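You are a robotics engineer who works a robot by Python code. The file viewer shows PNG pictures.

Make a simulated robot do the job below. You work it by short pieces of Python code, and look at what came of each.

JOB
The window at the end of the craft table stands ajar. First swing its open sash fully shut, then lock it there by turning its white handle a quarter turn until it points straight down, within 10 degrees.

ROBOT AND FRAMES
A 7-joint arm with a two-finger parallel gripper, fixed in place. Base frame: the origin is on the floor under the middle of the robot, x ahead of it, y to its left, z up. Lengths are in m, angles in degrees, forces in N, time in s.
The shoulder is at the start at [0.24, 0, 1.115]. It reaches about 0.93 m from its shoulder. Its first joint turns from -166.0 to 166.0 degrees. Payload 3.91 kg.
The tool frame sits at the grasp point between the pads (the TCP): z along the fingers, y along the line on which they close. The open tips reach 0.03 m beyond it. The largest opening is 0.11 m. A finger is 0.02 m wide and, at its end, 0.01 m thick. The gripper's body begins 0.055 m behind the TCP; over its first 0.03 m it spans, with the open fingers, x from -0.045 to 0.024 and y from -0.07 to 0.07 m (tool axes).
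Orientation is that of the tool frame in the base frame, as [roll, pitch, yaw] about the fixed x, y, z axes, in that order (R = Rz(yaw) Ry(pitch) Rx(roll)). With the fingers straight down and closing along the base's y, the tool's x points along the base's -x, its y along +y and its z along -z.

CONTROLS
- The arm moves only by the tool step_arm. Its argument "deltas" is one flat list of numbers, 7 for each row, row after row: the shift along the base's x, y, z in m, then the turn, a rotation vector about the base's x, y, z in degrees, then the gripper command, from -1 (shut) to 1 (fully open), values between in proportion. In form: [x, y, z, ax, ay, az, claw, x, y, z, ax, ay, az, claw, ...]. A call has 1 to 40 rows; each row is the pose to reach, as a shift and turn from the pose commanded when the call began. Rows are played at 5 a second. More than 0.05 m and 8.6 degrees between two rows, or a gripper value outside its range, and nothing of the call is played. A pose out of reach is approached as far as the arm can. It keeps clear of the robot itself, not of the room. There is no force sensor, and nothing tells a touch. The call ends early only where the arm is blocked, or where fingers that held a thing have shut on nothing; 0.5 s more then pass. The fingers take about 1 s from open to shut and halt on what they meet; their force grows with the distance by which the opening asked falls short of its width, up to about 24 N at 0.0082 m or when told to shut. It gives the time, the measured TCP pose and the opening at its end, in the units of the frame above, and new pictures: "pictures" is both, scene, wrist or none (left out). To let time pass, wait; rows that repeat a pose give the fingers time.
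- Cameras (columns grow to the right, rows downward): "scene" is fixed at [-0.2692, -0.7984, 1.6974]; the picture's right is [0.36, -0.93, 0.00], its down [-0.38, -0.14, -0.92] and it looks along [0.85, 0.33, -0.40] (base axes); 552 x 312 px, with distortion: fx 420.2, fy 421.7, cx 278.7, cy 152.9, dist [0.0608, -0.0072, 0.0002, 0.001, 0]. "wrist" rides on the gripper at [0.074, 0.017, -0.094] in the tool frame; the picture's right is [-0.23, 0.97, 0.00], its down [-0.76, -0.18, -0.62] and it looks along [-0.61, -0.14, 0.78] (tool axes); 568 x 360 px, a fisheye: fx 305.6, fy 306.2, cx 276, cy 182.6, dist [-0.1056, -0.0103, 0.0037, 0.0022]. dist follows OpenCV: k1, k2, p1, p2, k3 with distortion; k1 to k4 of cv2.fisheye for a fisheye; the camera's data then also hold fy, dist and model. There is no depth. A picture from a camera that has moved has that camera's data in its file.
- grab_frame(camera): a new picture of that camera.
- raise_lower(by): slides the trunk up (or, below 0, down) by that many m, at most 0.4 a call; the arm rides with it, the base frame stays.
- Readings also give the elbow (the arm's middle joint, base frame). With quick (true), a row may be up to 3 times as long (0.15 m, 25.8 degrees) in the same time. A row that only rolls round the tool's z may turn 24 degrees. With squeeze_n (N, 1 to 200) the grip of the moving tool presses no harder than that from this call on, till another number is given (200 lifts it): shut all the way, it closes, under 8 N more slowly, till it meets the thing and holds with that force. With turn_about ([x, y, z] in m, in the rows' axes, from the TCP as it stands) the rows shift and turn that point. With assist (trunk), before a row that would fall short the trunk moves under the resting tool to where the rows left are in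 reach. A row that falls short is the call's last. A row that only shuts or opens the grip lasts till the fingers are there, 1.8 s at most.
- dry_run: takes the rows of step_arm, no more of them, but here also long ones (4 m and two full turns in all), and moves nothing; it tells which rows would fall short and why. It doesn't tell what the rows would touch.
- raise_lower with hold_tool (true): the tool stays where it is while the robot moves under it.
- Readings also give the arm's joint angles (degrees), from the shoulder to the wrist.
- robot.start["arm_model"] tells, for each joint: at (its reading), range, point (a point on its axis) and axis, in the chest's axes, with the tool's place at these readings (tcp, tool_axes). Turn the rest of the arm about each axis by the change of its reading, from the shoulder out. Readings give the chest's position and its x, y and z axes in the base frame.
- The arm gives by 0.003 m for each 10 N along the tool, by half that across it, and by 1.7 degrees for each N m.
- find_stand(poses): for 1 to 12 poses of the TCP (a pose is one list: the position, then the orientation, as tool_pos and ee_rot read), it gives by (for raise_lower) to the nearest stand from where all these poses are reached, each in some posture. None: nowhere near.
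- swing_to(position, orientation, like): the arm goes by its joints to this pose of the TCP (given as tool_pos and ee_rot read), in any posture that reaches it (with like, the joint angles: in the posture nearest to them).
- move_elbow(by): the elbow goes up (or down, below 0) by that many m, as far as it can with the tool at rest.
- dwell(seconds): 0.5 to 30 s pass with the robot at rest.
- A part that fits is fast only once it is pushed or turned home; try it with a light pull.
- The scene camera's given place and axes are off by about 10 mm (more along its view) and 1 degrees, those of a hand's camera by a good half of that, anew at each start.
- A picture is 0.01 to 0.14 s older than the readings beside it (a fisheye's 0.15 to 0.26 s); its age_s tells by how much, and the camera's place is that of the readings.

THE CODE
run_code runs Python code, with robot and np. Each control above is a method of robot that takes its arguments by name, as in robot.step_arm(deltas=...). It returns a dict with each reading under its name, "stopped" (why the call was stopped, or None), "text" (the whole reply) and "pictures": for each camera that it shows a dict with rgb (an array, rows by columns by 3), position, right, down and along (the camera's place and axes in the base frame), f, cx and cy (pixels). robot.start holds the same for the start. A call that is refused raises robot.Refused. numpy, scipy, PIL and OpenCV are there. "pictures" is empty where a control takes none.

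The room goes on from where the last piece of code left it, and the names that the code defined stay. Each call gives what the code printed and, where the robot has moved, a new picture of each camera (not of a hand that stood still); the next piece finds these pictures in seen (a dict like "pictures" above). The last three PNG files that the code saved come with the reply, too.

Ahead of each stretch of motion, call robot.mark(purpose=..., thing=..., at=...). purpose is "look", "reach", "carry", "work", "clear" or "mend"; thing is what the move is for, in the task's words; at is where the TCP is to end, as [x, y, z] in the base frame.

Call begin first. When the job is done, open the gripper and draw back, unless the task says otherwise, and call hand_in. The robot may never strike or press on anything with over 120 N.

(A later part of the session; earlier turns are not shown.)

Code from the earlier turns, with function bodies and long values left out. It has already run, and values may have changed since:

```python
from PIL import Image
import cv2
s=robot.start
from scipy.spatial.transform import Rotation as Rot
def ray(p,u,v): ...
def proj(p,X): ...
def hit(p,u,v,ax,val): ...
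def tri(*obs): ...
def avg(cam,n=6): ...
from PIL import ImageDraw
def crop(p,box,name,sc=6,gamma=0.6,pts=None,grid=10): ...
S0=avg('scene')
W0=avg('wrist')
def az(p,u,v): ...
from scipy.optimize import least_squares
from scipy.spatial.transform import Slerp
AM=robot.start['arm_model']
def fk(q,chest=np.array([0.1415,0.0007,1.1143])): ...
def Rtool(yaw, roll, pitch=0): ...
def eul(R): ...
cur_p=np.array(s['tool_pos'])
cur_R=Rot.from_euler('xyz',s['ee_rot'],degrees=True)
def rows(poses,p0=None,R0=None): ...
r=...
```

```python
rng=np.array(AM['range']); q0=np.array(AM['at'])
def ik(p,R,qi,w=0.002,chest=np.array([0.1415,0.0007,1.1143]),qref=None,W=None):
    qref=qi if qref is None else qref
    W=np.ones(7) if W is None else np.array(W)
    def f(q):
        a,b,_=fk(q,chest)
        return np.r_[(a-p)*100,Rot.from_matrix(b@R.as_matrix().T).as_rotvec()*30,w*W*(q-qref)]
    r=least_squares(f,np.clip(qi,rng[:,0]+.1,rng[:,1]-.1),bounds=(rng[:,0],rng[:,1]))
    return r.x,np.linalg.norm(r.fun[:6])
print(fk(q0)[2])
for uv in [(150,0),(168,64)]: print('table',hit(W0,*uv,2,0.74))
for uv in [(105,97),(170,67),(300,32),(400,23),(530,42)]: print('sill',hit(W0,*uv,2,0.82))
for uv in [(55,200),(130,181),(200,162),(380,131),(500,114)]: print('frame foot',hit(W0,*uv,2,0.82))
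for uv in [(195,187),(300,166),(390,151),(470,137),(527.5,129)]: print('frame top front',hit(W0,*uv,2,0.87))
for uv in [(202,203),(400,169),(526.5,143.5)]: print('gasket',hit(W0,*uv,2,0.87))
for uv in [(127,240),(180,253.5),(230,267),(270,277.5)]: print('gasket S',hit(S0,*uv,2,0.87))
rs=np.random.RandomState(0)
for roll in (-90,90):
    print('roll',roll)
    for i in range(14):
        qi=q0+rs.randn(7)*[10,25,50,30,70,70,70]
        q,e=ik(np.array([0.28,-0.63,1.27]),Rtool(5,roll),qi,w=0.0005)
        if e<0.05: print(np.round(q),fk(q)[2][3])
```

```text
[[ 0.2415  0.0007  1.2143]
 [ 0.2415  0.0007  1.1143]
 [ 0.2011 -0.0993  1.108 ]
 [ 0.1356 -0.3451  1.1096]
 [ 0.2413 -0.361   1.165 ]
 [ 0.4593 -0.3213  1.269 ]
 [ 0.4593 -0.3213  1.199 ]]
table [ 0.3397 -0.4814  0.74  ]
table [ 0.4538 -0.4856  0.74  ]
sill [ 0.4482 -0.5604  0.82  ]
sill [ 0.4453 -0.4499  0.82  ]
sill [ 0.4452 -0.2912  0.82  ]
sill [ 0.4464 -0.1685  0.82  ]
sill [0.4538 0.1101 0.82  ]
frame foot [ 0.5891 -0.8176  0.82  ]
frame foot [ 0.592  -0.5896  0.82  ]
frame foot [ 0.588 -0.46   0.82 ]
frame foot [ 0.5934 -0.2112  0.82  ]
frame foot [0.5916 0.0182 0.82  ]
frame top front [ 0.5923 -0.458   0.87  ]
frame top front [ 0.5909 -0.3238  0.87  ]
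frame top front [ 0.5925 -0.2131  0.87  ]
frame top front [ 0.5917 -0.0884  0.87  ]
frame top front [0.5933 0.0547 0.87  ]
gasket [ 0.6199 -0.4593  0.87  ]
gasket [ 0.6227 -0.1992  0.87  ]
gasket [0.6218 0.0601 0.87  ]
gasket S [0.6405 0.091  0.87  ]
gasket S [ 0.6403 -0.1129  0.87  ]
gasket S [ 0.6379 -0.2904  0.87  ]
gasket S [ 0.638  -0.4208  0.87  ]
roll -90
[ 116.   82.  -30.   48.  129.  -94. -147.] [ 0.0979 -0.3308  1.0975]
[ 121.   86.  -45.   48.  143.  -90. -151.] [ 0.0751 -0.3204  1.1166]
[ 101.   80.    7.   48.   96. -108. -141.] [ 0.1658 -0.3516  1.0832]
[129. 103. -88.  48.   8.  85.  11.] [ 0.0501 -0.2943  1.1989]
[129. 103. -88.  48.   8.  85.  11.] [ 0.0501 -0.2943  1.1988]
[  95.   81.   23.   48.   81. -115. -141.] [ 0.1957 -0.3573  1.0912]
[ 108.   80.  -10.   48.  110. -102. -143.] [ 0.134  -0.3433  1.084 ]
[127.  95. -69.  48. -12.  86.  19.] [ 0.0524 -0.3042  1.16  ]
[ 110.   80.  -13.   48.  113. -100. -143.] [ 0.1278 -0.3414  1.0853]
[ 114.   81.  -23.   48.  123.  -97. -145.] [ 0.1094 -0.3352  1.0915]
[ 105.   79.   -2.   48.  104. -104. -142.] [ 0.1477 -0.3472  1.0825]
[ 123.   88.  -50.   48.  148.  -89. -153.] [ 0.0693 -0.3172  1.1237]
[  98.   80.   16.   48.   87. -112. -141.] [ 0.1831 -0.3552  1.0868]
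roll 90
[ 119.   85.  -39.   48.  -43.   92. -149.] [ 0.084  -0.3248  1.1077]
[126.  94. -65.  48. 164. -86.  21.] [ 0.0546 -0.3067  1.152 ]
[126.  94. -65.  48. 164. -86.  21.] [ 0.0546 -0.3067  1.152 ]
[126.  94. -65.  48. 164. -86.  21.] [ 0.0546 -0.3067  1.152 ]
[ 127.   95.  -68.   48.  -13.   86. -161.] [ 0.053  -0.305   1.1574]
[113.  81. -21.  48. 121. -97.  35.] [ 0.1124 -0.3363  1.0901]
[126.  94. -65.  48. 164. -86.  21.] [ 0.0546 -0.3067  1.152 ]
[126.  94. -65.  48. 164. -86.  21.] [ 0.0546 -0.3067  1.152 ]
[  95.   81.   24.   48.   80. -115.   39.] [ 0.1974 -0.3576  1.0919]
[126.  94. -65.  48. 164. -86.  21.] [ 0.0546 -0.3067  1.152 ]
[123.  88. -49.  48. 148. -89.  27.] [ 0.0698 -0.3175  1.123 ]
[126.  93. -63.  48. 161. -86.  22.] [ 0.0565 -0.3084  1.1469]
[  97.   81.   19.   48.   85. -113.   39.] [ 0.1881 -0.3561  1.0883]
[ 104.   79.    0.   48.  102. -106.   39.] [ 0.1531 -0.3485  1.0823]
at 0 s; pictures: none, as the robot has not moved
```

```python
ang=np.radians(22); E=np.array([0.387,-0.536]); U=np.array([np.sin(ang),-np.cos(ang)]); N=np.array([np.cos(ang),np.sin(ang)])
def boxd(P,lo,hi):
    d=np.maximum(np.maximum(np.array(lo)-P,P-np.array(hi)),0); return np.linalg.norm(d,axis=1)
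def clear(q):
    p,R,J=fk(q)
    pts=[];rad=[]
    for t in np.linspace(0,1,8): pts.append(J[4]*(1-t)+J[5]*t); rad.append(0.055)
    for t in np.linspace(0,1,3): pts.append(J[5]*(1-t)+J[6]*t); rad.append(0.05)
    for v,r in [([0,.045,.03],.01),([0,-.045,.03],.01),([0,.06,-.07],.04),([0,-.06,-.07],.04),([.074,.017,-.094],.03)]:
        pts.append(p+R@v); rad.append(r)
    P=np.array(pts); L=np.c_[(P[:,:2]-E)@U,(P[:,:2]-E)@N,P[:,2]]
    d1=boxd(L,[0,0,.85],[.6,.08,2.1])-rad; d2=boxd(L,[0.015,-.06,1.25],[.16,0,1.29])-rad
    return min(d1.min(),d2.min())
for tgt,yaw,pitch in [([0.28,-0.63,1.27],5,0),([0.25,-0.58,1.27],0,0),([0.23,-0.56,1.27],0,0),([0.24,-0.52,1.27],-10,0),([0.22,-0.56,1.27],-15,0),([0.26,-0.50,1.27],0,0),([0.22,-0.6,1.27],-15,0)]:
  for j1 in (105,112,118):
    q,e=ik(np.array(tgt),Rtool(yaw,90,pitch),np.array([j1,75,-15,70,115,-100,35.]),W=[100,1,1,1,1,1,1],w=0.0005)
    c=[clear(q0+(q-q0)*t) for t in np.linspace(0,1,21)]
    print(tgt,yaw,np.round(q),round(e,3),'clr',round(min(c),3),np.argmin(c),'elbow',fk(q)[2][3],'mid',fk((q+q0)/2)[0])
def bez(ps,t):
    ps=[np.array(p,float) for p in ps]
    while len(ps)>1: ps=[a*(1-t)+b*t for a,b in zip(ps[:-1],ps[1:])]
    return ps[0]
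for ctrl in ([0.36,-0.42,1.17],[0.42,-0.36,1.3],[0.40,-0.40,1.40]):
  for pw in (1,0.6):
    R1=Rtool(-5,90); sl=Slerp([0,1],Rot.concatenate([cur_R,R1]))
    P=[(bez([cur_p,ctrl,[0.25,-0.54,1.27]],t),sl(t**pw),0) for t in np.linspace(0,1,21)[1:]]
    print(ctrl,pw,robot.dry_run(deltas=rows(P))['text'])
```

```text
[0.28, -0.63, 1.27] 5 [ 105.   79.   -2.   48.  103. -105.   38.] 0.0 clr -0.021 12 elbow [ 0.1491 -0.3475  1.0824] mid [ 0.4286 -0.486   1.2409]
[0.28, -0.63, 1.27] 5 [112.  81. -19.  48. 119. -98.  36.] 0.0 clr -0.024 9 elbow [ 0.117  -0.3379  1.0884] mid [ 0.4363 -0.4789  1.2097]
[0.28, -0.63, 1.27] 5 [118.  84. -35.  48. 134. -93.  32.] 0.0 clr -0.025 10 elbow [ 0.0899 -0.3275  1.1029] mid [ 0.4404 -0.4702  1.1839]
[0.25, -0.58, 1.27] 0 [ 105.   70.    6.   69.   99. -106.   51.] 0.0 clr 0.007 14 elbow [ 0.1471 -0.3363  1.0231] mid [ 0.4271 -0.4497  1.2373]
[0.25, -0.58, 1.27] 0 [112.  70.  -6.  69. 109. -99.  50.] 0.0 clr 0.007 14 elbow [ 0.1136 -0.325   1.0229] mid [ 0.4297 -0.4489  1.2146]
[0.25, -0.58, 1.27] 0 [118.  71. -16.  69. 117. -94.  47.] 0.0 clr 0.006 10 elbow [ 0.0852 -0.3139  1.0284] mid [ 0.4304 -0.4473  1.1967]
[0.23, -0.56, 1.27] 0 [ 105.   69.   10.   73.   99. -109.   54.] 0.0 clr 0.023 9 elbow [ 0.1455 -0.3336  1.0151] mid [ 0.4185 -0.4412  1.2404]
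[0.23, -0.56, 1.27] 0 [ 112.   68.   -1.   73.  108. -102.   53.] 0.0 clr 0.02 9 elbow [ 0.1122 -0.3214  1.0126] mid [ 0.4209 -0.4414  1.2184]
[0.23, -0.56, 1.27] 0 [118.  69. -11.  73. 115. -97.  51.] 0.0 clr 0.018 9 elbow [ 0.0842 -0.3097  1.0158] mid [ 0.4214 -0.4406  1.201 ]
[0.24, -0.52, 1.27] -10 [ 105.   61.   10.   93.   95. -102.   64.] 0.0 clr 0.045 15 elbow [ 0.1496 -0.3176  0.9691] mid [ 0.4341 -0.4099  1.2286]
[0.24, -0.52, 1.27] -10 [112.  60.   1.  93. 101. -96.  63.] 0.0 clr 0.044 15 elbow [ 0.1173 -0.305   0.9662] mid [ 0.434  -0.4122  1.2105]
[0.24, -0.52, 1.27] -10 [118.  60.  -7.  93. 106. -91.  62.] 0.0 clr 0.042 10 elbow [ 0.0901 -0.2931  0.9675] mid [ 0.4329 -0.4137  1.1962]
[0.22, -0.56, 1.27] -15 [ 105.   64.   12.   86.   89. -102.   59.] 0.0 clr 0.022 14 elbow [ 0.147  -0.3234  0.9846] mid [ 0.4279 -0.4338  1.2394]
[0.22, -0.56, 1.27] -15 [112.  63.   2.  86.  96. -96.  59.] 0.0 clr 0.02 14 elbow [ 0.1144 -0.3105  0.9808] mid [ 0.4289 -0.4357  1.2193]
[0.22, -0.56, 1.27] -15 [118.  63.  -7.  86. 102. -90.  58.] 0.0 clr 0.019 14 elbow [ 0.087  -0.2983  0.9819] mid [ 0.4287 -0.4367  1.2035]
[0.26, -0.5, 1.27] 0 [ 105.   61.    7.   91.  104. -104.   64.] 0.0 clr 0.049 10 elbow [ 0.151  -0.3192  0.9719] mid [ 0.4371 -0.3991  1.2214]
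[0.26, -0.5, 1.27] 0 [112.  61.  -2.  91. 109. -98.  63.] 0.0 clr 0.046 10 elbow [ 0.1183 -0.3075  0.9705] mid [ 0.4366 -0.401   1.2039]
[0.26, -0.5, 1.27] 0 [118.  62. -10.  91. 114. -93.  61.] 0.0 clr 0.045 10 elbow [ 0.0907 -0.2963  0.9734] mid [ 0.4352 -0.4021  1.19  ]
[0.22, -0.6, 1.27] -15 [ 105.   67.   11.   76.   87. -100.   53.] 0.0 clr -0.001 13 elbow [ 0.1456 -0.3313  1.0074] mid [ 0.4259 -0.4575  1.2467]
[0.22, -0.6, 1.27] -15 [112.  67.  -0.  76.  96. -94.  53.] 0.0 clr -0.002 13 elbow [ 0.1125 -0.3188  1.0044] mid [ 0.4285 -0.4582  1.2242]
[0.22, -0.6, 1.27] -15 [118.  67. -10.  76. 103. -89.  52.] 0.0 clr -0.002 13 elbow [ 0.0846 -0.3069  1.0068] mid [ 0.4293 -0.4581  1.2065]
[0.36, -0.42, 1.17] 1 would fall short: row 3, 4, 5, 6, 7, 8, 9, 10, 11, 12, 13, 14, 15, 16, 17, 18, 19, 20 (row 3: the arm would meet the robot's body; short by 0.009 m and 3.0 degrees; another posture of the arm reaches the last pose; with assist the robot looks for a place from which the rows are in reach)
[0.36, -0.42, 1.17] 0.6 every row is in reach
[0.42, -0.36, 1.3] 1 every row is in reach
[0.42, -0.36, 1.3] 0.6 every row is in reach
[0.4, -0.4, 1.4] 1 every row is in reach
[0.4, -0.4, 1.4] 0.6 every row is in reach
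at 0 s; pictures: scene, wrist
```

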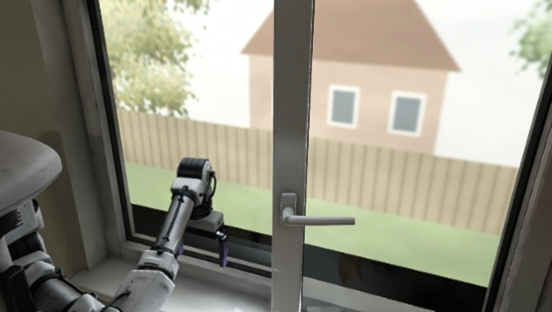

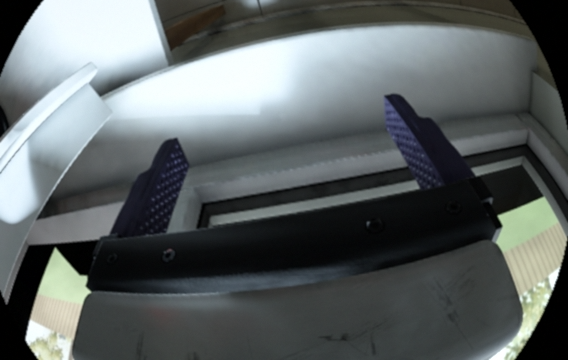

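```python
R1=Rtool(0,90); sl=Slerp([0,1],Rot.concatenate([cur_R,R1]))
L=np.array([0.26,-0.50,1.27])
def leg1(n): 
    return [(bez([cur_p,[0.44,-0.35,1.20],[0.28,-0.41,1.27],L],t),sl(1-(1-t)**1.4),1-0.9*t) for t in np.linspace(0,1,n+1)[1:]]
P=leg1(24)
q=q0.copy()
for p,R,g in P[1::2]:
    q,e=ik(p,R,q); print(p,np.round(q),round(e,3),round(clear(q),3))
for yaw in (0,10,15,20):
    g=np.array([0.372,-0.635,1.27]); Rg=Rtool(yaw,90)
    rest=[([0.29,-0.635,1.27],Rtool(yaw/2,90),0),(g,Rg,0),([0.55,-0.585,1.27],Rtool(0,90),0),([0.55,-0.565,1.225],Rtool(0,135),0),([0.55,-0.52,1.205],Rtool(0,180),0),([0.43,-0.52,1.205],Rtool(0,180),0)]
    print(yaw,robot.dry_run(deltas=rows(P+rest))['text'])
print([round(np.degrees((b[1]*a[1].inv()).magnitude()),1) for a,b in zip([(cur_p,cur_R)]+P[:-1],P)])
```

```text
[ 0.4505 -0.3298  1.0965] [ 115.   85.  -57.  116.  109. -113.   15.] 0.0 0.072
[ 0.4383 -0.3388  1.1264] [ 118.   83.  -52.  113.  114. -110.   19.] 0.0 0.07
[ 0.4222 -0.3491  1.1535] [ 121.   81.  -48.  110.  119. -107.   24.] 0.0 0.072
[ 0.403  -0.3607  1.1778] [ 123.   78.  -44.  108.  123. -104.   29.] 0.0 0.077
[ 0.3819 -0.3736  1.1993] [ 126.   76.  -41.  106.  127. -101.   33.] 0.0 0.086
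[ 0.3597 -0.3878  1.218 ] [129.  74. -39. 104. 129. -97.  37.] 0.0 0.1
[ 0.3375 -0.4033  1.2338] [131.  72. -37. 102. 131. -94.  41.] 0.0 0.114
[ 0.3162 -0.4201  1.2468] [133.  70. -36. 100. 132. -90.  45.] 0.0 0.112
[ 0.2968 -0.4382  1.2569] [134.  69. -35.  98. 132. -87.  48.] 0.0 0.106
[ 0.2804 -0.4575  1.2642] [135.  68. -34.  96. 132. -84.  50.] 0.0 0.102
[ 0.2678 -0.4781  1.2685] [135.  67. -34.  94. 132. -81.  52.] 0.0 0.096
[ 0.26 -0.5   1.27] [135.  68. -34.  91. 131. -80.  52.] 0.0 0.08
0 every row is in reach
10 every row is in reach
15 every row is in reach
20 every row is in reach
[np.float64(6.9), np.float64(6.8), np.float64(6.7), np.float64(6.6), np.float64(6.4), np.float64(6.3), np.float64(6.2), np.float64(6.0), np.float64(5.9), np.float64(5.7), np.float64(5.6), np.float64(5.4), np.float64(5.2), np.float64(5.0), np.float64(4.8), np.float64(4.6), np.float64(4.4), np.float64(4.1), np.float64(3.9), np.float64(3.6), np.float64(3.2), np.float64(2.8), np.float64(2.3), np.float64(1.4)]
at 0 s; pictures: scene, wrist
```

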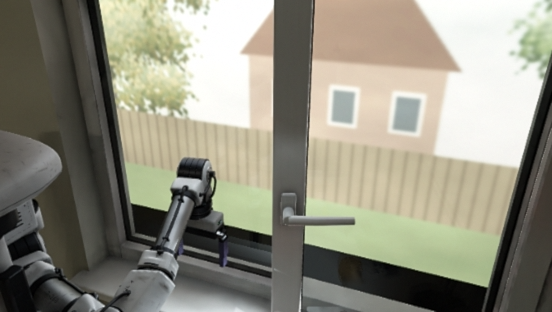

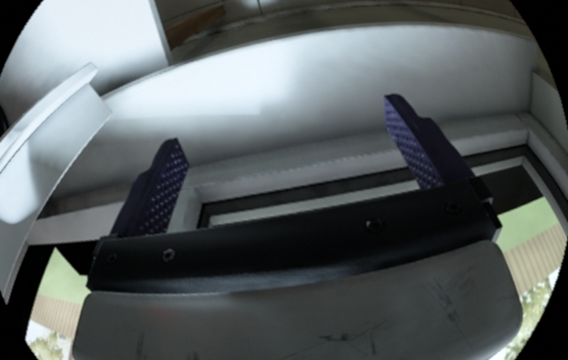

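```python
log=[]
def go(P,**kw):
    global cur_p,cur_R
    r=robot.step_arm(deltas=rows(P),**kw)
    print(r['text']); 
    cur_p=np.array(P[-1][0],float); cur_R=P[-1][1]
    Rm=Rot.from_euler('xyz',r['ee_rot'],degrees=True)
    print('err',np.array(r['tool_pos'])-cur_p,(Rm*cur_R.inv()).as_rotvec(degrees=True))
    log.append(r); return r
robot.mark(purpose='reach',thing='white handle of the open sash',at=[float(x) for x in L])
r=go(leg1(21))
S1=avg('scene'); W1=avg('wrist')
crop(S1,(0,0,552,312),'a.png',3,0.7,grid=20)
crop(W1,(0,0,568,360),'c.png',3,0.7,grid=20)
```

```text
clock: 4.7
tool_pos: [0.2582, -0.5015, 1.2708]
ee_rot: [90.3, 0.1, 90.0]
grip_width: 0.06
joint angles: [112.5, 61.2, -2.9, 90.7, 109.8, -97.9, 62.6]
elbow: [0.112, -0.3065, 0.9694]
joints allow a turn about the tool's z of: [0.0, -230.0]
trunk travel left (down, up): [-0.63, 0.052]
chest position: [0.1415, 0.0007, 1.1138]
chest axes: [[1.0, 0.0, 0.0], [0.0, 1.0, 0.0], [0.0, 0.0, 1.0]]
err [-0.0018 -0.0015  0.0008] [-0.1     0.3    -0.0003]
at 5 s; pictures: scene, wrist, a.png, c.png
```

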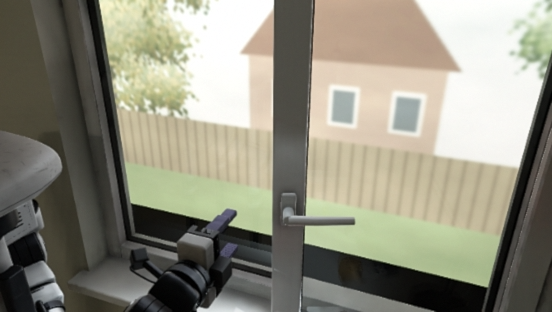

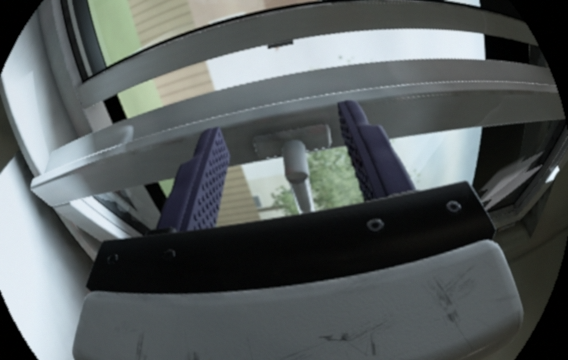

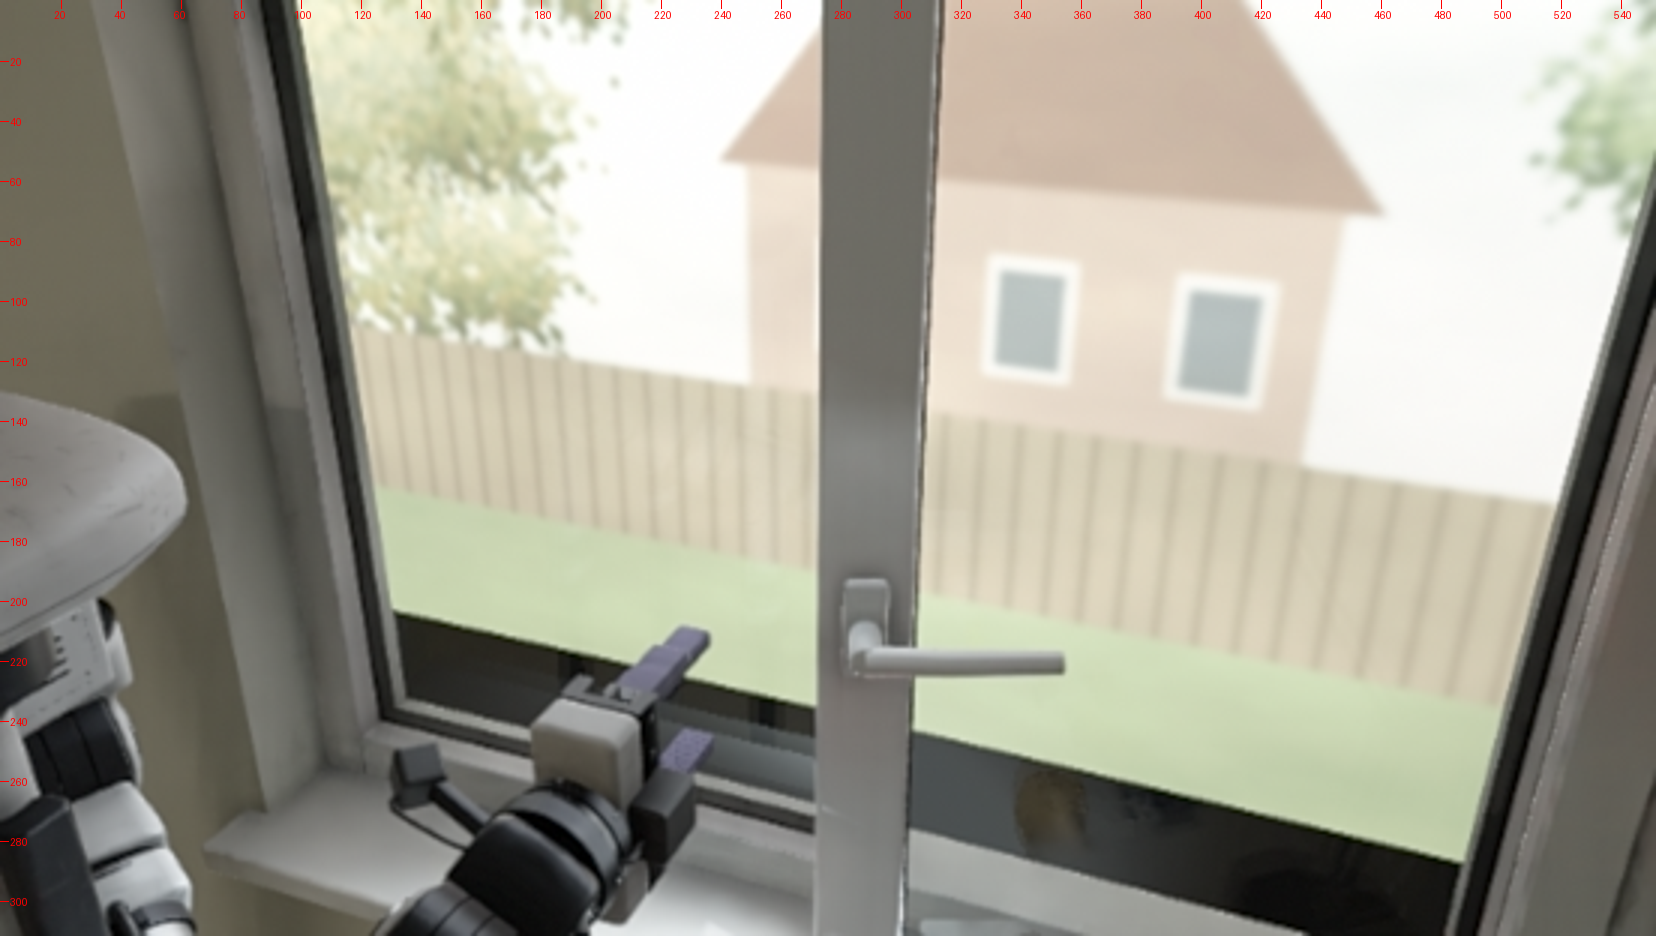

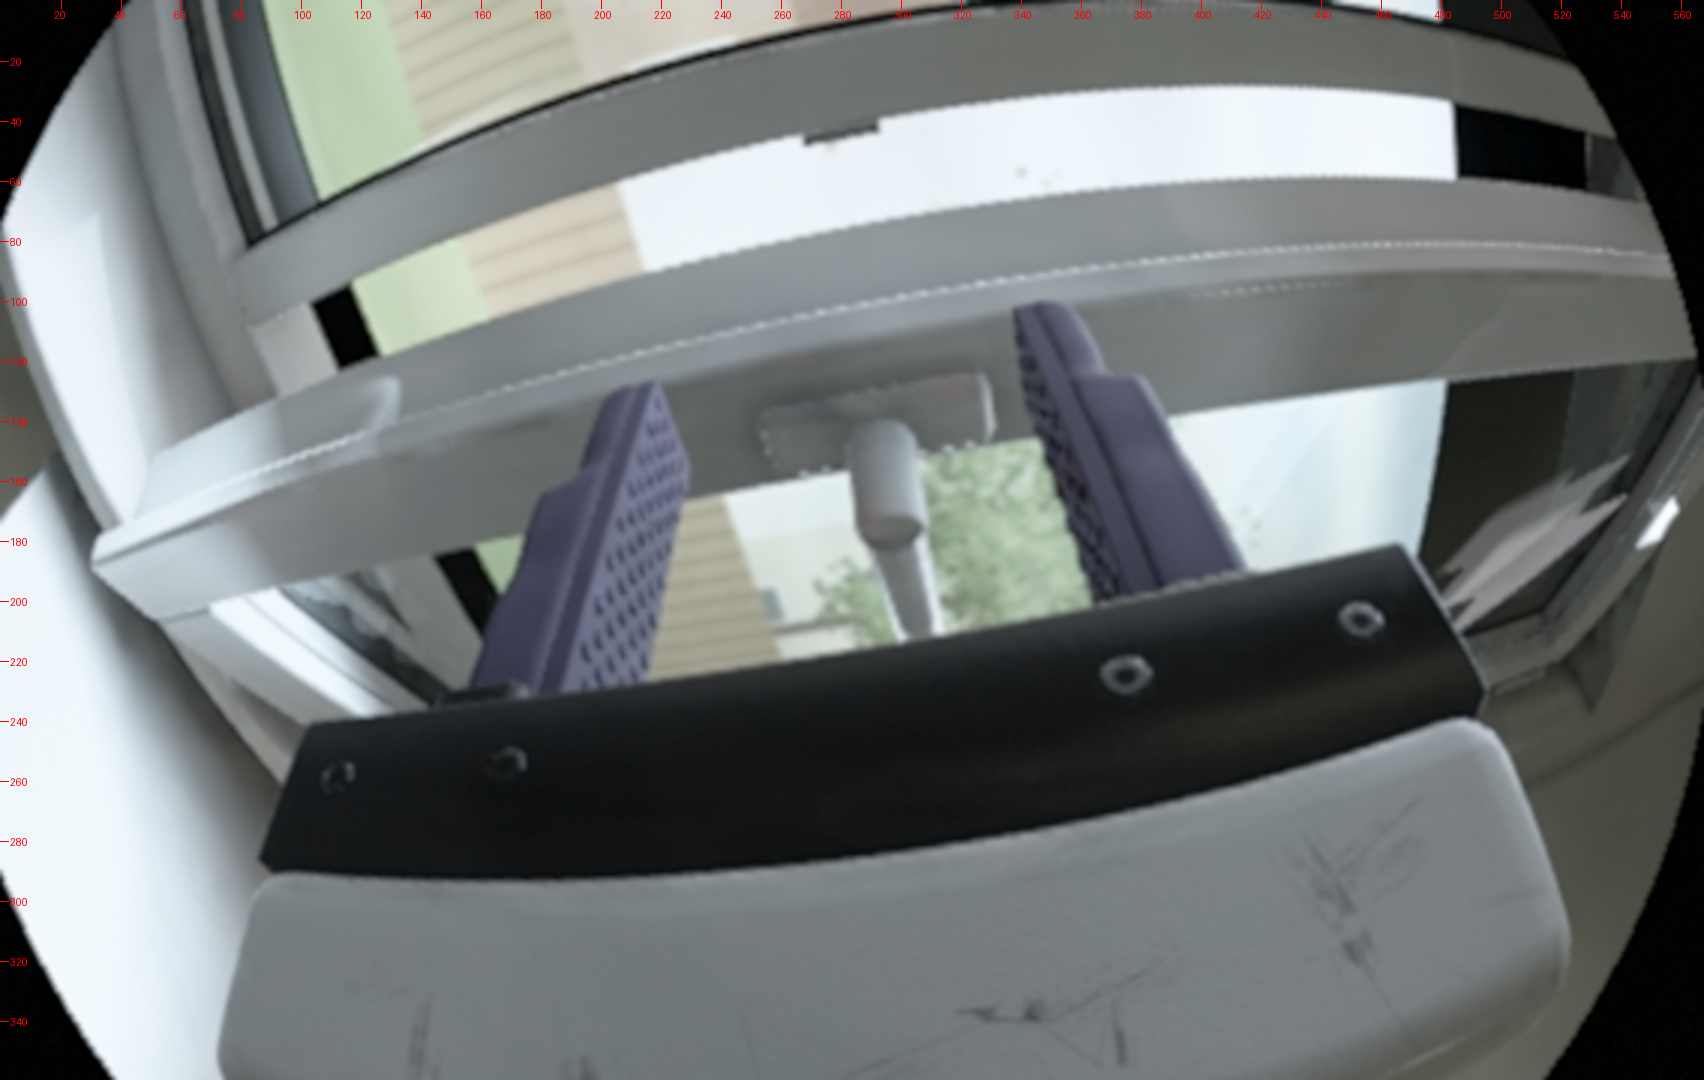

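```python
crop(W1,(200,85,380,230),'a.png',9,0.8)
crop(S1,(195,180,375,270),'b.png',9,0.8)
crop(W1,(20,50,180,270),'c.png',6,0.9)
print({k:v for k,v in W1.items() if k!='rgb'})
print(tri((S1,287,220),(W1,296,176)))
print(tri((S1,287.5,193.5),(W1,328,136)))
print(tri((W0,90,62),(W1,30,187)))
print(tri((W0,202,203),(W1,82.5,81)))
print(tri((W0,195,187),(W1,76,87)))
```

```text
{'position': array([ 0.166 , -0.4248,  1.2895]), 'right': array([ 0.0022, -0.2272,  0.9739]), 'down': array([-0.6233, -0.7619, -0.1763]), 'along': array([ 0.782 , -0.6066, -0.1432]), 'f': 305.6, 'cx': 276.0, 'cy': 182.6, 'fy': 306.2, 'dist': array([-0.1056, -0.0103,  0.0037,  0.0022]), 'model': 'fisheye', 'age_s': 0.217}
(array([ 0.3584, -0.5722,  1.27  ]), [array([-0.2, -0.8]), array([-1.3,  1.3])])
(array([ 0.3931, -0.5608,  1.3036]), [array([0.1, 0.1]), array([ 0.2, -0.2])])
(array([ 0.3927, -0.5243,  0.8836]), [array([-4. ,  7.1]), array([-4.3, -0.3])])
(array([ 0.6053, -0.4509,  0.905 ]), [array([-3.3,  9.7]), array([-5.5,  0.6])])
(array([ 0.5823, -0.4518,  0.9026]), [array([-4.1, 10.4]), array([-5.8,  0.4])])
at 5 s; pictures: a.png, b.png, c.png
```

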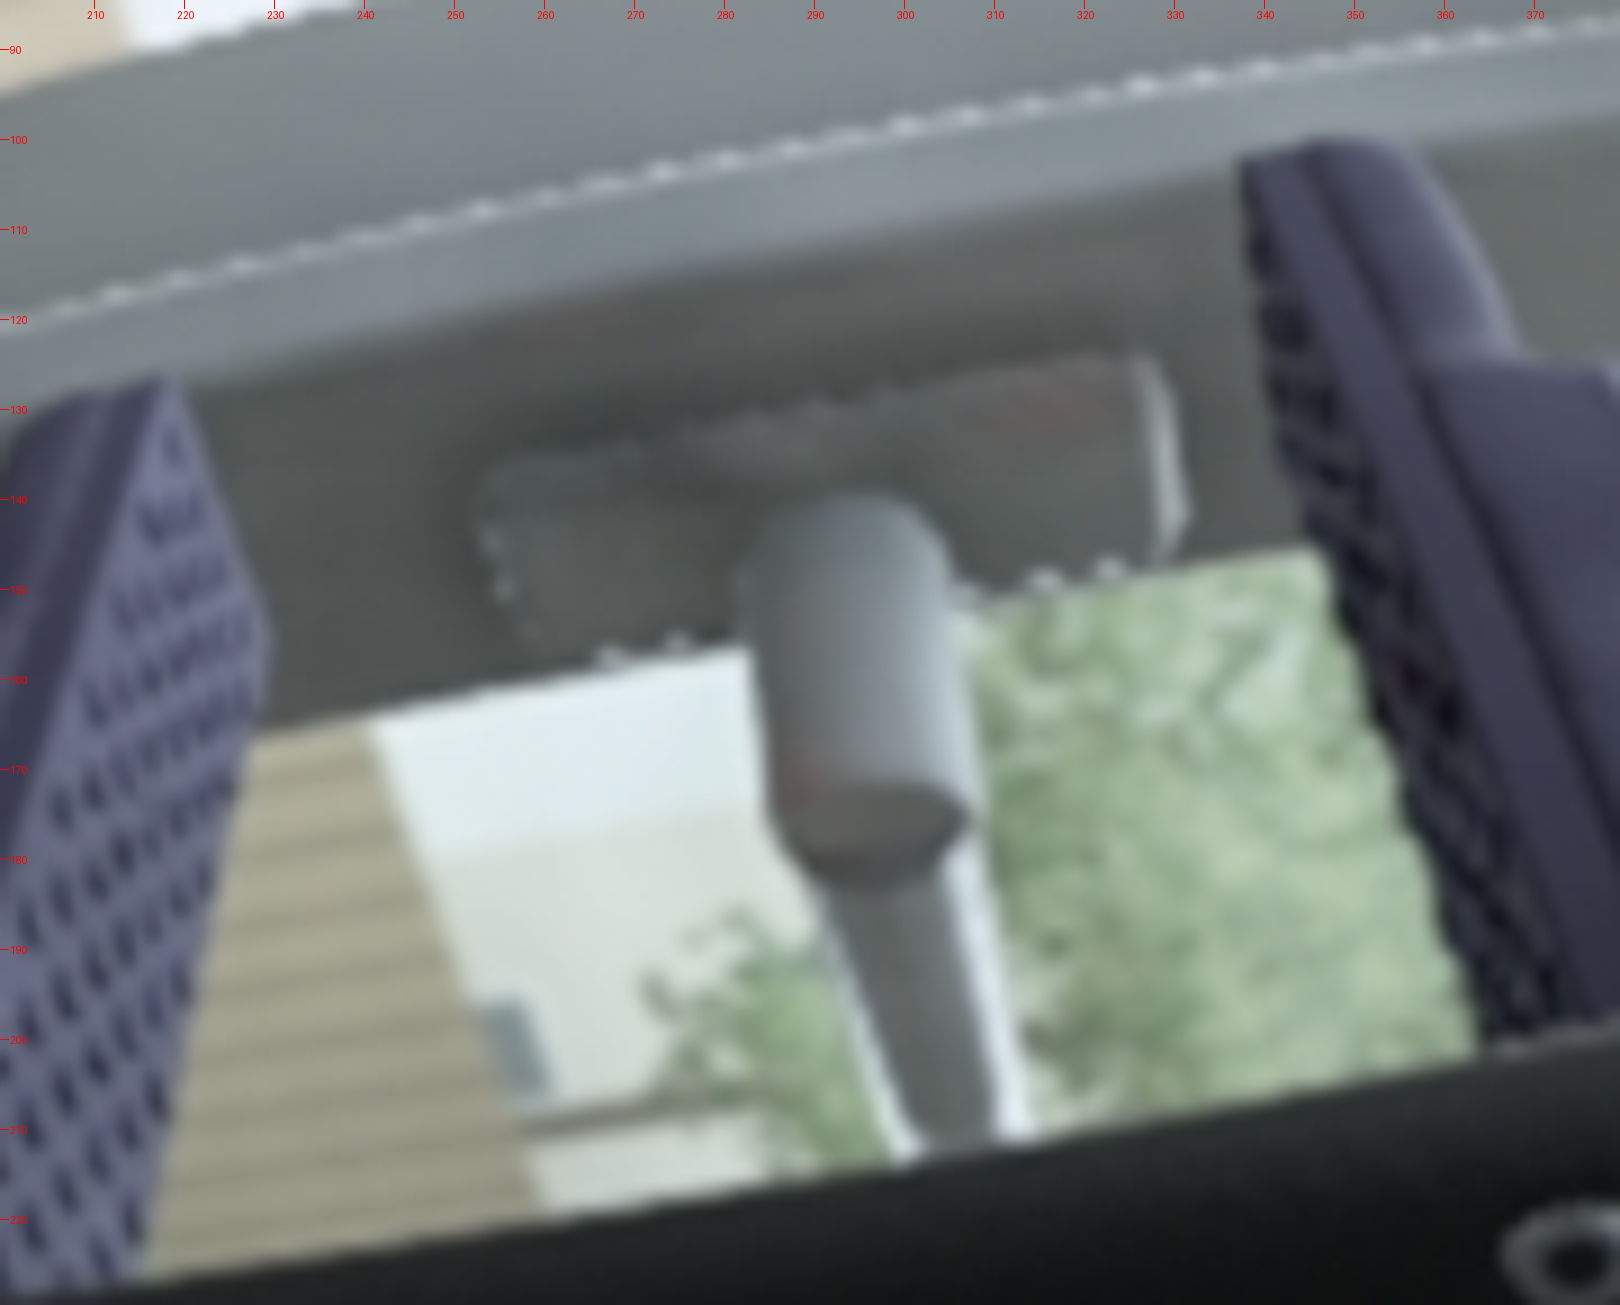

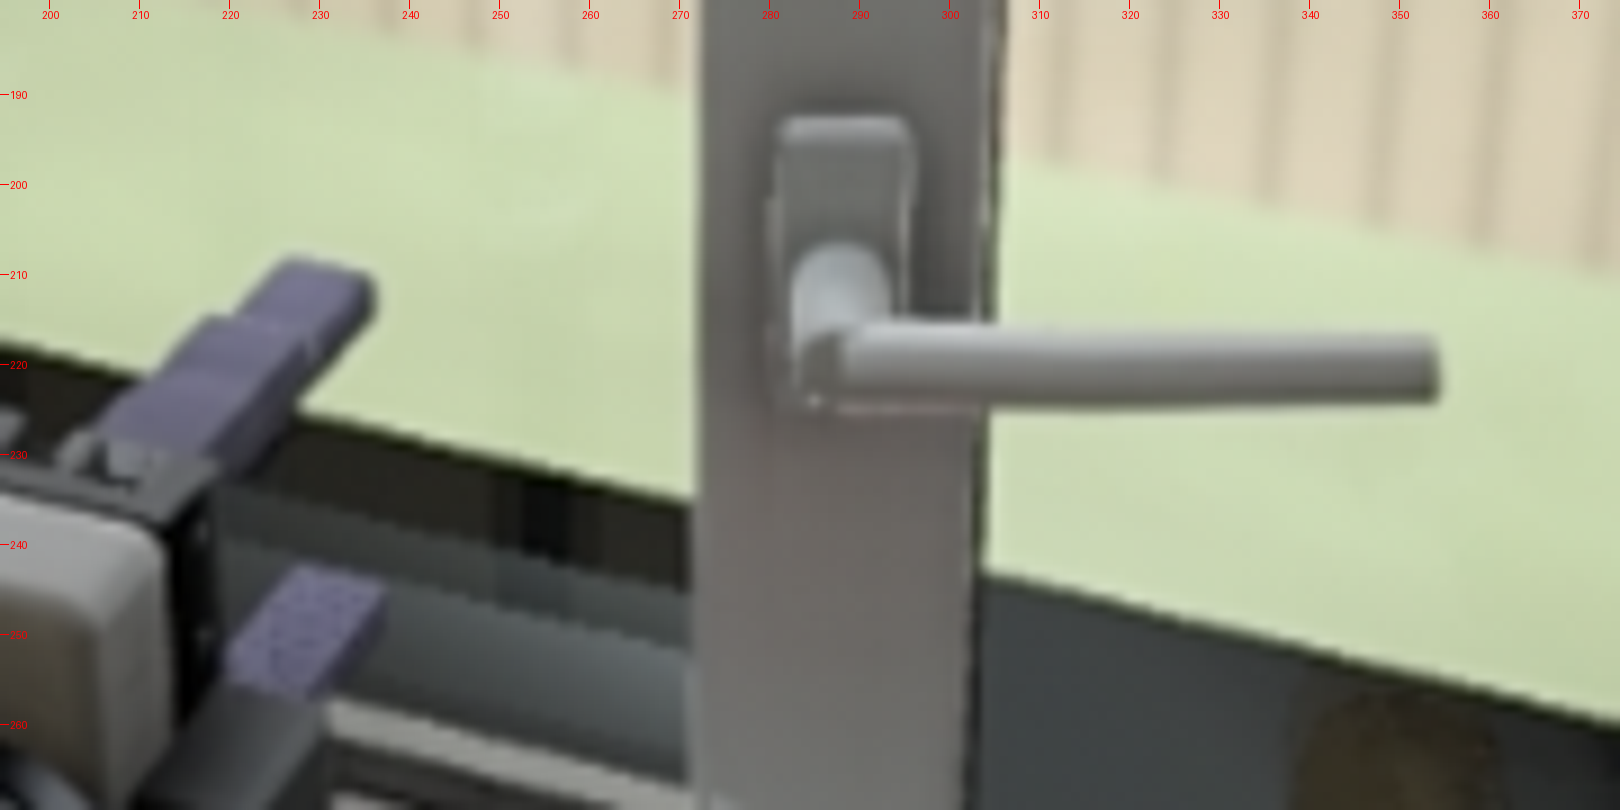

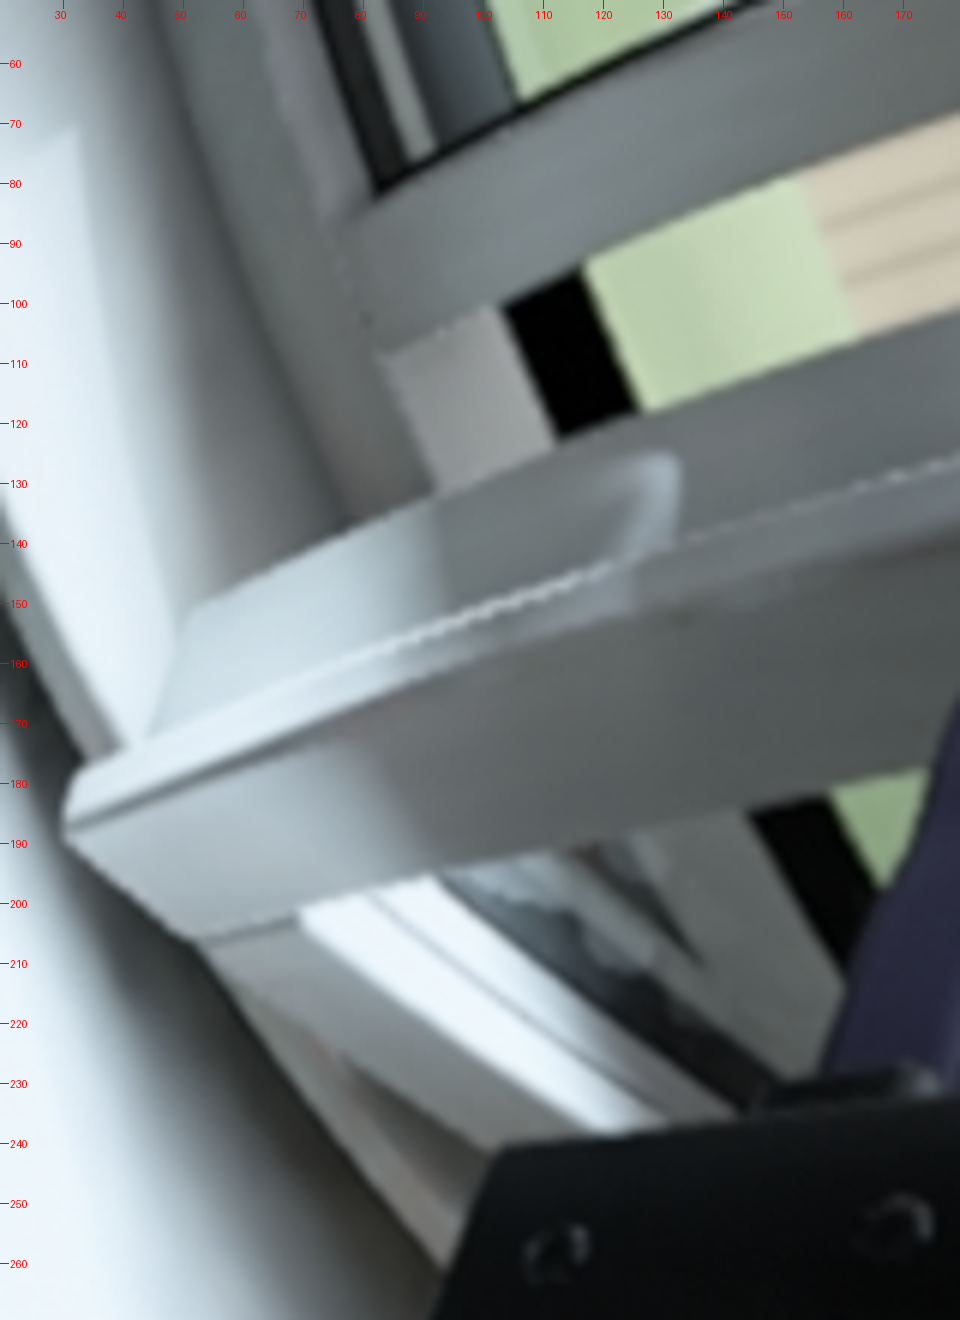

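```python
def tp(r): return np.array(r['tool_pos']),Rot.from_euler('xyz',r['ee_rot'],degrees=True)
def corr(p,d):
    M=np.array([p['right'],p['down'],p['along']]).T
    M2=M@Rot.from_rotvec(d[3:6]).as_matrix()
    q=dict(p); q['position']=p['position']+M@d[:3]; q['right'],q['down'],q['along']=M2.T
    return q
V={'S':S0,'W0':W0,'W1':W1}
T0=tp(robot.start); T1=tp(log[0])
# finger pad tip corners: (view,toolpose,sx,y,u,v)
FO=[('W0',T0,1,-.055,176.3,137.7),('W0',T0,-1,-.055,188.7,164.3),('W0',T0,1,.055,383.8,95.3),('W0',T0,-1,.055,385,127),
    ('W1',T1,1,-.03,218.7,126),('W1',T1,-1,-.03,229.7,155),('W1',T1,1,.03,337,102),('W1',T1,-1,.03,341,134),
    ('S',T1,1,-.03,227.5,241.8),('S',T1,-1,-.03,237.2,244.2)]
PT={'hub':[('S',287,220.5),('W1',296.5,177)],
    'rosetop':[('S',288,194.5),('W1',327.5,138.5)],
    'sashcorner':[('W0',90,61.5),('W1',30,187.5)],
    'gaskR':[('W0',202,203),('W1',82,82)],
    'frontR':[('W0',195,187),('W1',75,88)],
    'outer':[('S',135,232.5),('W0',521,166)],'gaskL':[('S',126.5,239.5),('W0',526.5,143.5)],'sillwall':[('S',88.5,270),('W0',531,70)]}
VL={'sashfront':[('W0',40,98),('W0',2,138),('W1',100,158),('W1',240,121),('W1',320,105.5),('W1',480,90),('S',274.5,5),('S',272.5,200),('S',271.5,305)],
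    'sashback':[('W0',112,112),('W0',70,165),('W0',37,218),('W1',52,151.5),('W1',127,118.5),('W1',214,90),('W1',350,63),('W1',485,59.5)],
    'sashinner':[('S',312.5,5),('S',303.5,205),('S',299,300),('W1',92,195.5),('W1',158,181),('W1',241,164.5),('W1',345,145),('W1',481,126.5)],
    'mullR':[('W1',103,100.5),('W1',152,78.5),('W1',205,60.5),('W1',340,32),('W1',420,28),('W1',483,33)],
    'hingeglass':[('S',551,52),('S',531.5,121),('S',518,167),('S',487,287),('S',481.5,310)],
    'outerL':[('S',99,3),('S',117,110),('S',131,203),('S',135,232)]}
def solve():
    pn=list(PT); ln=list(VL)
    x0=[0]*12+[0.009,0.03]
    for n in pn: x0+=list(tri(*[(V[a],u,v) for a,u,v in PT[n]])[0])
    init={'sashfront':(.39,-.53),'sashback':(.46,-.52),'sashinner':(.41,-.59),'mullR':(.6,-.52),'hingeglass':(.63,-.97),'outerL':(.68,.1)}
    for n in ln: x0+=list(init.get(n,(.6,-1)))
    x0=np.array(x0,float)
    def f(x,verbose=False):
        C={k:corr(p,x[:6] if k[0]=='S' else x[6:12]) for k,p in V.items()}
        res=list(x[:3]/[.007,.007,.012])+list(x[3:6]/np.radians(.7))+list(x[6:9]/[.004,.004,.006])+list(x[9:12]/np.radians(.5))+[(x[12]-.009)/.001,(x[13]-.03)/.001]
        for a,T,sx,y,u,v in FO:
            e=proj(C[a],T[0]+T[1].apply([sx*x[12],y,x[13]]))[0]-[u,v]; res+=list(e/(1.0 if a[0]=='S' else 1.5))
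            if verbose: print('F',a,e)
        i=14; out={}
        for n in pn:
            X=x[i:i+3]; i+=3; out[n]=X
            es=[proj(C[a],X)[0]-[u,v] for a,u,v in PT[n]]; res+=list(np.ravel(es))
            if verbose: print(n,X,np.round(np.ravel(es),1))
        for n in ln:
            X=x[i:i+2]; res+=list((X-x0[i:i+2])/.3); i+=2; out[n]=X; es=[]
            for a,u,v in VL[n]:
                d=ray(C[a],u,v); w=X-C[a]['position'][:2]; w=w/np.linalg.norm(w)
                es.append((d[0]*w[1]-d[1]*w[0])*C[a]['f'])
            res+=es
            if verbose: print(n,X,np.round(es,1))
        return out if verbose else np.array(res)
    r=least_squares(f,x0,x_scale=0.01,loss='soft_l1',f_scale=1.5)
    x=r.x; print('scene',x[:3],np.degrees(x[3:6]),'wrist',x[6:9],np.degrees(x[9:12]),x[12:14],r.cost)
    return x,f(x,True)
X,O=solve()
```

```text
scene [-0.0023  0.0011  0.0006] [-0.2505  0.6712 -0.519 ] wrist [-0.0027  0.0074 -0.0069] [-0.8353 -0.0255 -0.4666] [0.0093 0.0304] 34.129320536985624
F W0 [ 0.3868 -5.5123]
F W0 [ 0.0112 -4.7241]
F W0 [-0.441  -2.8256]
F W0 [ 0.2054 -3.0737]
F W1 [-0.0838  4.8883]
F W1 [-0.1253  5.0446]
F W1 [-0.2822  5.4966]
F W1 [0.1191 5.2731]
F S [-0.2767 -0.2244]
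F S [-0.642  -0.3365]
hub [ 0.3549 -0.5824  1.2669] [-0.  -0.1 -0.   0. ]
rosetop [ 0.3895 -0.5719  1.2993] [ 0.3  0.8  0.2 -0.3]
sashcorner [ 0.3931 -0.5425  0.8661] [ 0.1 -0.2  0.4  0. ]
gaskR [ 0.6358 -0.4701  0.8722] [-0.   0.1 -0.1 -0. ]
frontR [ 0.609  -0.4703  0.8695] [-0.1  0.2 -0.5 -0. ]
outer [0.6844 0.0726 0.8654] [-0.1 -0.6 -0.3 -0.2]
gaskL [0.6236 0.0553 0.8804] [-0.  -0.2 -0.1 -0.1]
sillwall [0.5116 0.1114 0.8254] [0.4 0.8 0.6 0.1]
sashfront [ 0.3922 -0.5394] [ 0.7 -0.8 -1.2  0.1  0.1  1.1  0.1 -0.2 -0.4]
sashback [ 0.4696 -0.5311] [ 1.1 -0.1 -0.6  0.2  0.3 -0.3 -0.7  0.6]
sashinner [ 0.4097 -0.5966] [ 0.3  0.1 -0.6 -0.1  0.1  0.3 -0.7  0.5]
mullR [ 0.5998 -0.5211] [ 0.8  0.   0.2 -0.4 -0.3 -0.2]
hingeglass [ 0.6285 -0.9776] [-0.   0.1 -0.4  0.1  0.3]
outerL [0.6956 0.0829] [-0.5  0.2  0.2  0.1]
at 5 s; pictures: none, as the robot has not moved
```

```python
def solve():
    pn=list(PT); ln=list(VL)
    x0=[0]*12+[0.009,0.03,0.036,0.038]
    for n in pn: x0+=list(tri(*[(V[a],u,v) for a,u,v in PT[n]])[0])
    init={'sashfront':(.39,-.53),'sashback':(.46,-.52),'sashinner':(.41,-.59),'mullR':(.6,-.52),'hingeglass':(.63,-.97),'outerL':(.68,.1)}
    for n in ln: x0+=list(init.get(n,(.6,-1)))
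    x0=np.array(x0,float)
    def f(x,verbose=False):
        C={k:corr(p,x[:6] if k[0]=='S' else x[6:12]) for k,p in V.items()}
        res=list(x[:3]/[.007,.007,.012])+list(x[3:6]/np.radians(.7))+list(x[6:9]/[.004,.004,.006])+list(x[9:12]/np.radians(.5))+[(x[12]-.009)/.001,(x[13]-.03)/.001,(x[14]-.036)/.01,(x[15]-.038)/.01]
        for a,T,sx,y,u,v in FO:
            z=x[13] if abs(y)>.05 else (x[14] if abs(y)>.025 else x[15])
            e=proj(C[a],T[0]+T[1].apply([sx*x[12],y,z]))[0]-[u,v]; res+=list(e/(0.8 if a[0]=='S' else 1.2))
            if verbose: print('F',a,np.round(e,1))
        i=16; out={}
        for n in pn:
            X=x[i:i+3]; i+=3; out[n]=X
            es=[proj(C[a],X)[0]-[u,v] for a,u,v in PT[n]]; res+=list(np.ravel(es))
            if verbose: print(n,X,np.round(np.ravel(es),1))
        for n in ln:
            X=x[i:i+2]; res+=list((X-x0[i:i+2])/.3); i+=2; out[n]=X; es=[]
            for a,u,v in VL[n]:
                d=ray(C[a],u,v); w=X-C[a]['position'][:2]; w=w/np.linalg.norm(w)
                es.append((d[0]*w[1]-d[1]*w[0])*C[a]['f'])
            res+=es
            if verbose: print(n,X,np.round(es,1))
        res+=[(out['gaskR'][2]-out['gaskL'][2])/.001,(out['gaskR'][0]-out['gaskL'][0])/.01]
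        return out if verbose else np.array(res)
    r=least_squares(f,x0,x_scale=0.01,loss='soft_l1',f_scale=1.5)
    x=r.x; print('scene',x[:3],np.degrees(x[3:6]),'wrist',x[6:9],np.degrees(x[9:12]),x[12:16],r.cost)
    return x,f(x,True)
X,O=solve()
Sc=corr(S0,X[:6]); W1c=corr(W1,X[6:12]); W0c=corr(W0,X[6:12])
zh=O['hub'][2]
for uv in [(288,211.5),(287,220.5),(295,220),(320,220.3),(354,220.5)]: print(uv,hit(Sc,*uv,2,zh))
zb=O['sashcorner'][2]
for uv in [(30,188.5),(51,206),(77,225),(103,240)]: print('bottom',hit(W1c,*uv,2,zb))
for uv in [(69,203),(118,238),(82,199),(130,236)]: print('rail',hit(W1c,*uv,2,zb+.06))
for uv in [(40,219),(80,209),(122,200.5)]: print('frame front',hit(W0c,*uv,2,O['frontR'][2]))
for uv in [(30,244),(98,239)]: print('frame back',hit(W0c,*uv,2,O['frontR'][2]))
for uv in [(303,275.5),(400,301),(303,295.5),(360,311),(270,285)]: print('frame S',hit(Sc,*uv,2,O['frontR'][2]))
crop(W1,(450,100,568,280),'a.png',8,0.5)
```

```text
scene [ 0.0025 -0.0008  0.0137] [-0.3618  0.3284 -0.6887] wrist [-0.0024  0.0054 -0.0062] [-1.1277 -0.1043 -0.4319] [0.0094 0.0292 0.0371 0.038 ] 21.401441457210677
F W0 [-1.  -2.5]
F W0 [-0.9 -1.4]
F W0 [ 0.8 -0.3]
F W0 [1.3 0. ]
F W1 [1.4 0.5]
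F W1 [1.1 0.2]
F W1 [-2.4  1.7]
F W1 [-1.9  0.9]
F S [ 0.2 -0.7]
F S [-0.  -0.8]
hub [ 0.3564 -0.5824  1.2671] [ 0.2  0.8  0.2 -0.3]
rosetop [ 0.3904 -0.5718  1.2993] [ 0.5  1.4  0.4 -0.4]
sashcorner [ 0.3933 -0.5418  0.8659] [ 0.  -0.1  0.2 -0. ]
gaskR [ 0.6351 -0.4701  0.8729] [-0.2  0.  -0.3 -0.2]
frontR [ 0.6093 -0.4707  0.8691] [-0.1  0.3 -0.7 -0. ]
outer [0.6879 0.0753 0.8619] [-0.1 -0.6 -0.3 -0.2]
gaskL [0.6302 0.0622 0.8729] [-0.4  0.1 -0.3  0.3]
sillwall [0.5121 0.1091 0.8255] [0.5 1.  0.7 0.1]
sashfront [ 0.3919 -0.5389] [ 0.8 -0.3 -1.5 -0.1 -0.1  0.9  0.5  0.2  0. ]
sashback [ 0.4691 -0.5309] [ 0.7 -0.1 -0.3  0.1  0.3 -0.3 -0.6  0.8]
sashinner [ 0.4093 -0.5959] [ 0.3  0.1 -0.5 -0.1  0.1  0.3 -0.7  0.5]
mullR [ 0.5996 -0.5218] [ 0.7 -0.1  0.1 -0.4 -0.2  0. ]
hingeglass [ 0.6301 -0.9694] [-0.2  0.  -0.4  0.2  0.5]
outerL [0.6959 0.0828] [-0.5  0.2  0.2  0. ]
(288, 211.5) [ 0.3881 -0.5725  1.2671]
(287, 220.5) [ 0.3587 -0.5812  1.2671]
(295, 220) [ 0.3658 -0.5942  1.2671]
(320, 220.3) [ 0.3824 -0.6368  1.2671]
(354, 220.5) [ 0.4056 -0.6945  1.2671]
bottom [ 0.3918 -0.5425  0.8659]
bottom [ 0.4106 -0.5974  0.8659]
bottom [ 0.435  -0.6673  0.8659]
bottom [ 0.4648 -0.7411  0.8659]
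rail [ 0.409  -0.5989  0.9259]
rail [ 0.4533 -0.7273  0.9259]
rail [ 0.4379 -0.6172  0.9259]
rail [ 0.4822 -0.7545  0.9259]
frame front [ 0.6136 -0.8877  0.8691]
frame front [ 0.6088 -0.7139  0.8691]
frame front [ 0.6083 -0.6019  0.8691]
frame back [ 0.6908 -1.064   0.8691]
frame back [ 0.6872 -0.7265  0.8691]
frame S [ 0.6828 -0.5212  0.8691]
frame S [ 0.6869 -0.7929  0.8691]
frame S [ 0.6066 -0.546   0.8691]
frame S [ 0.6102 -0.7006  0.8691]
frame S [ 0.6105 -0.4473  0.8691]
at 5 s; pictures: a.png
```

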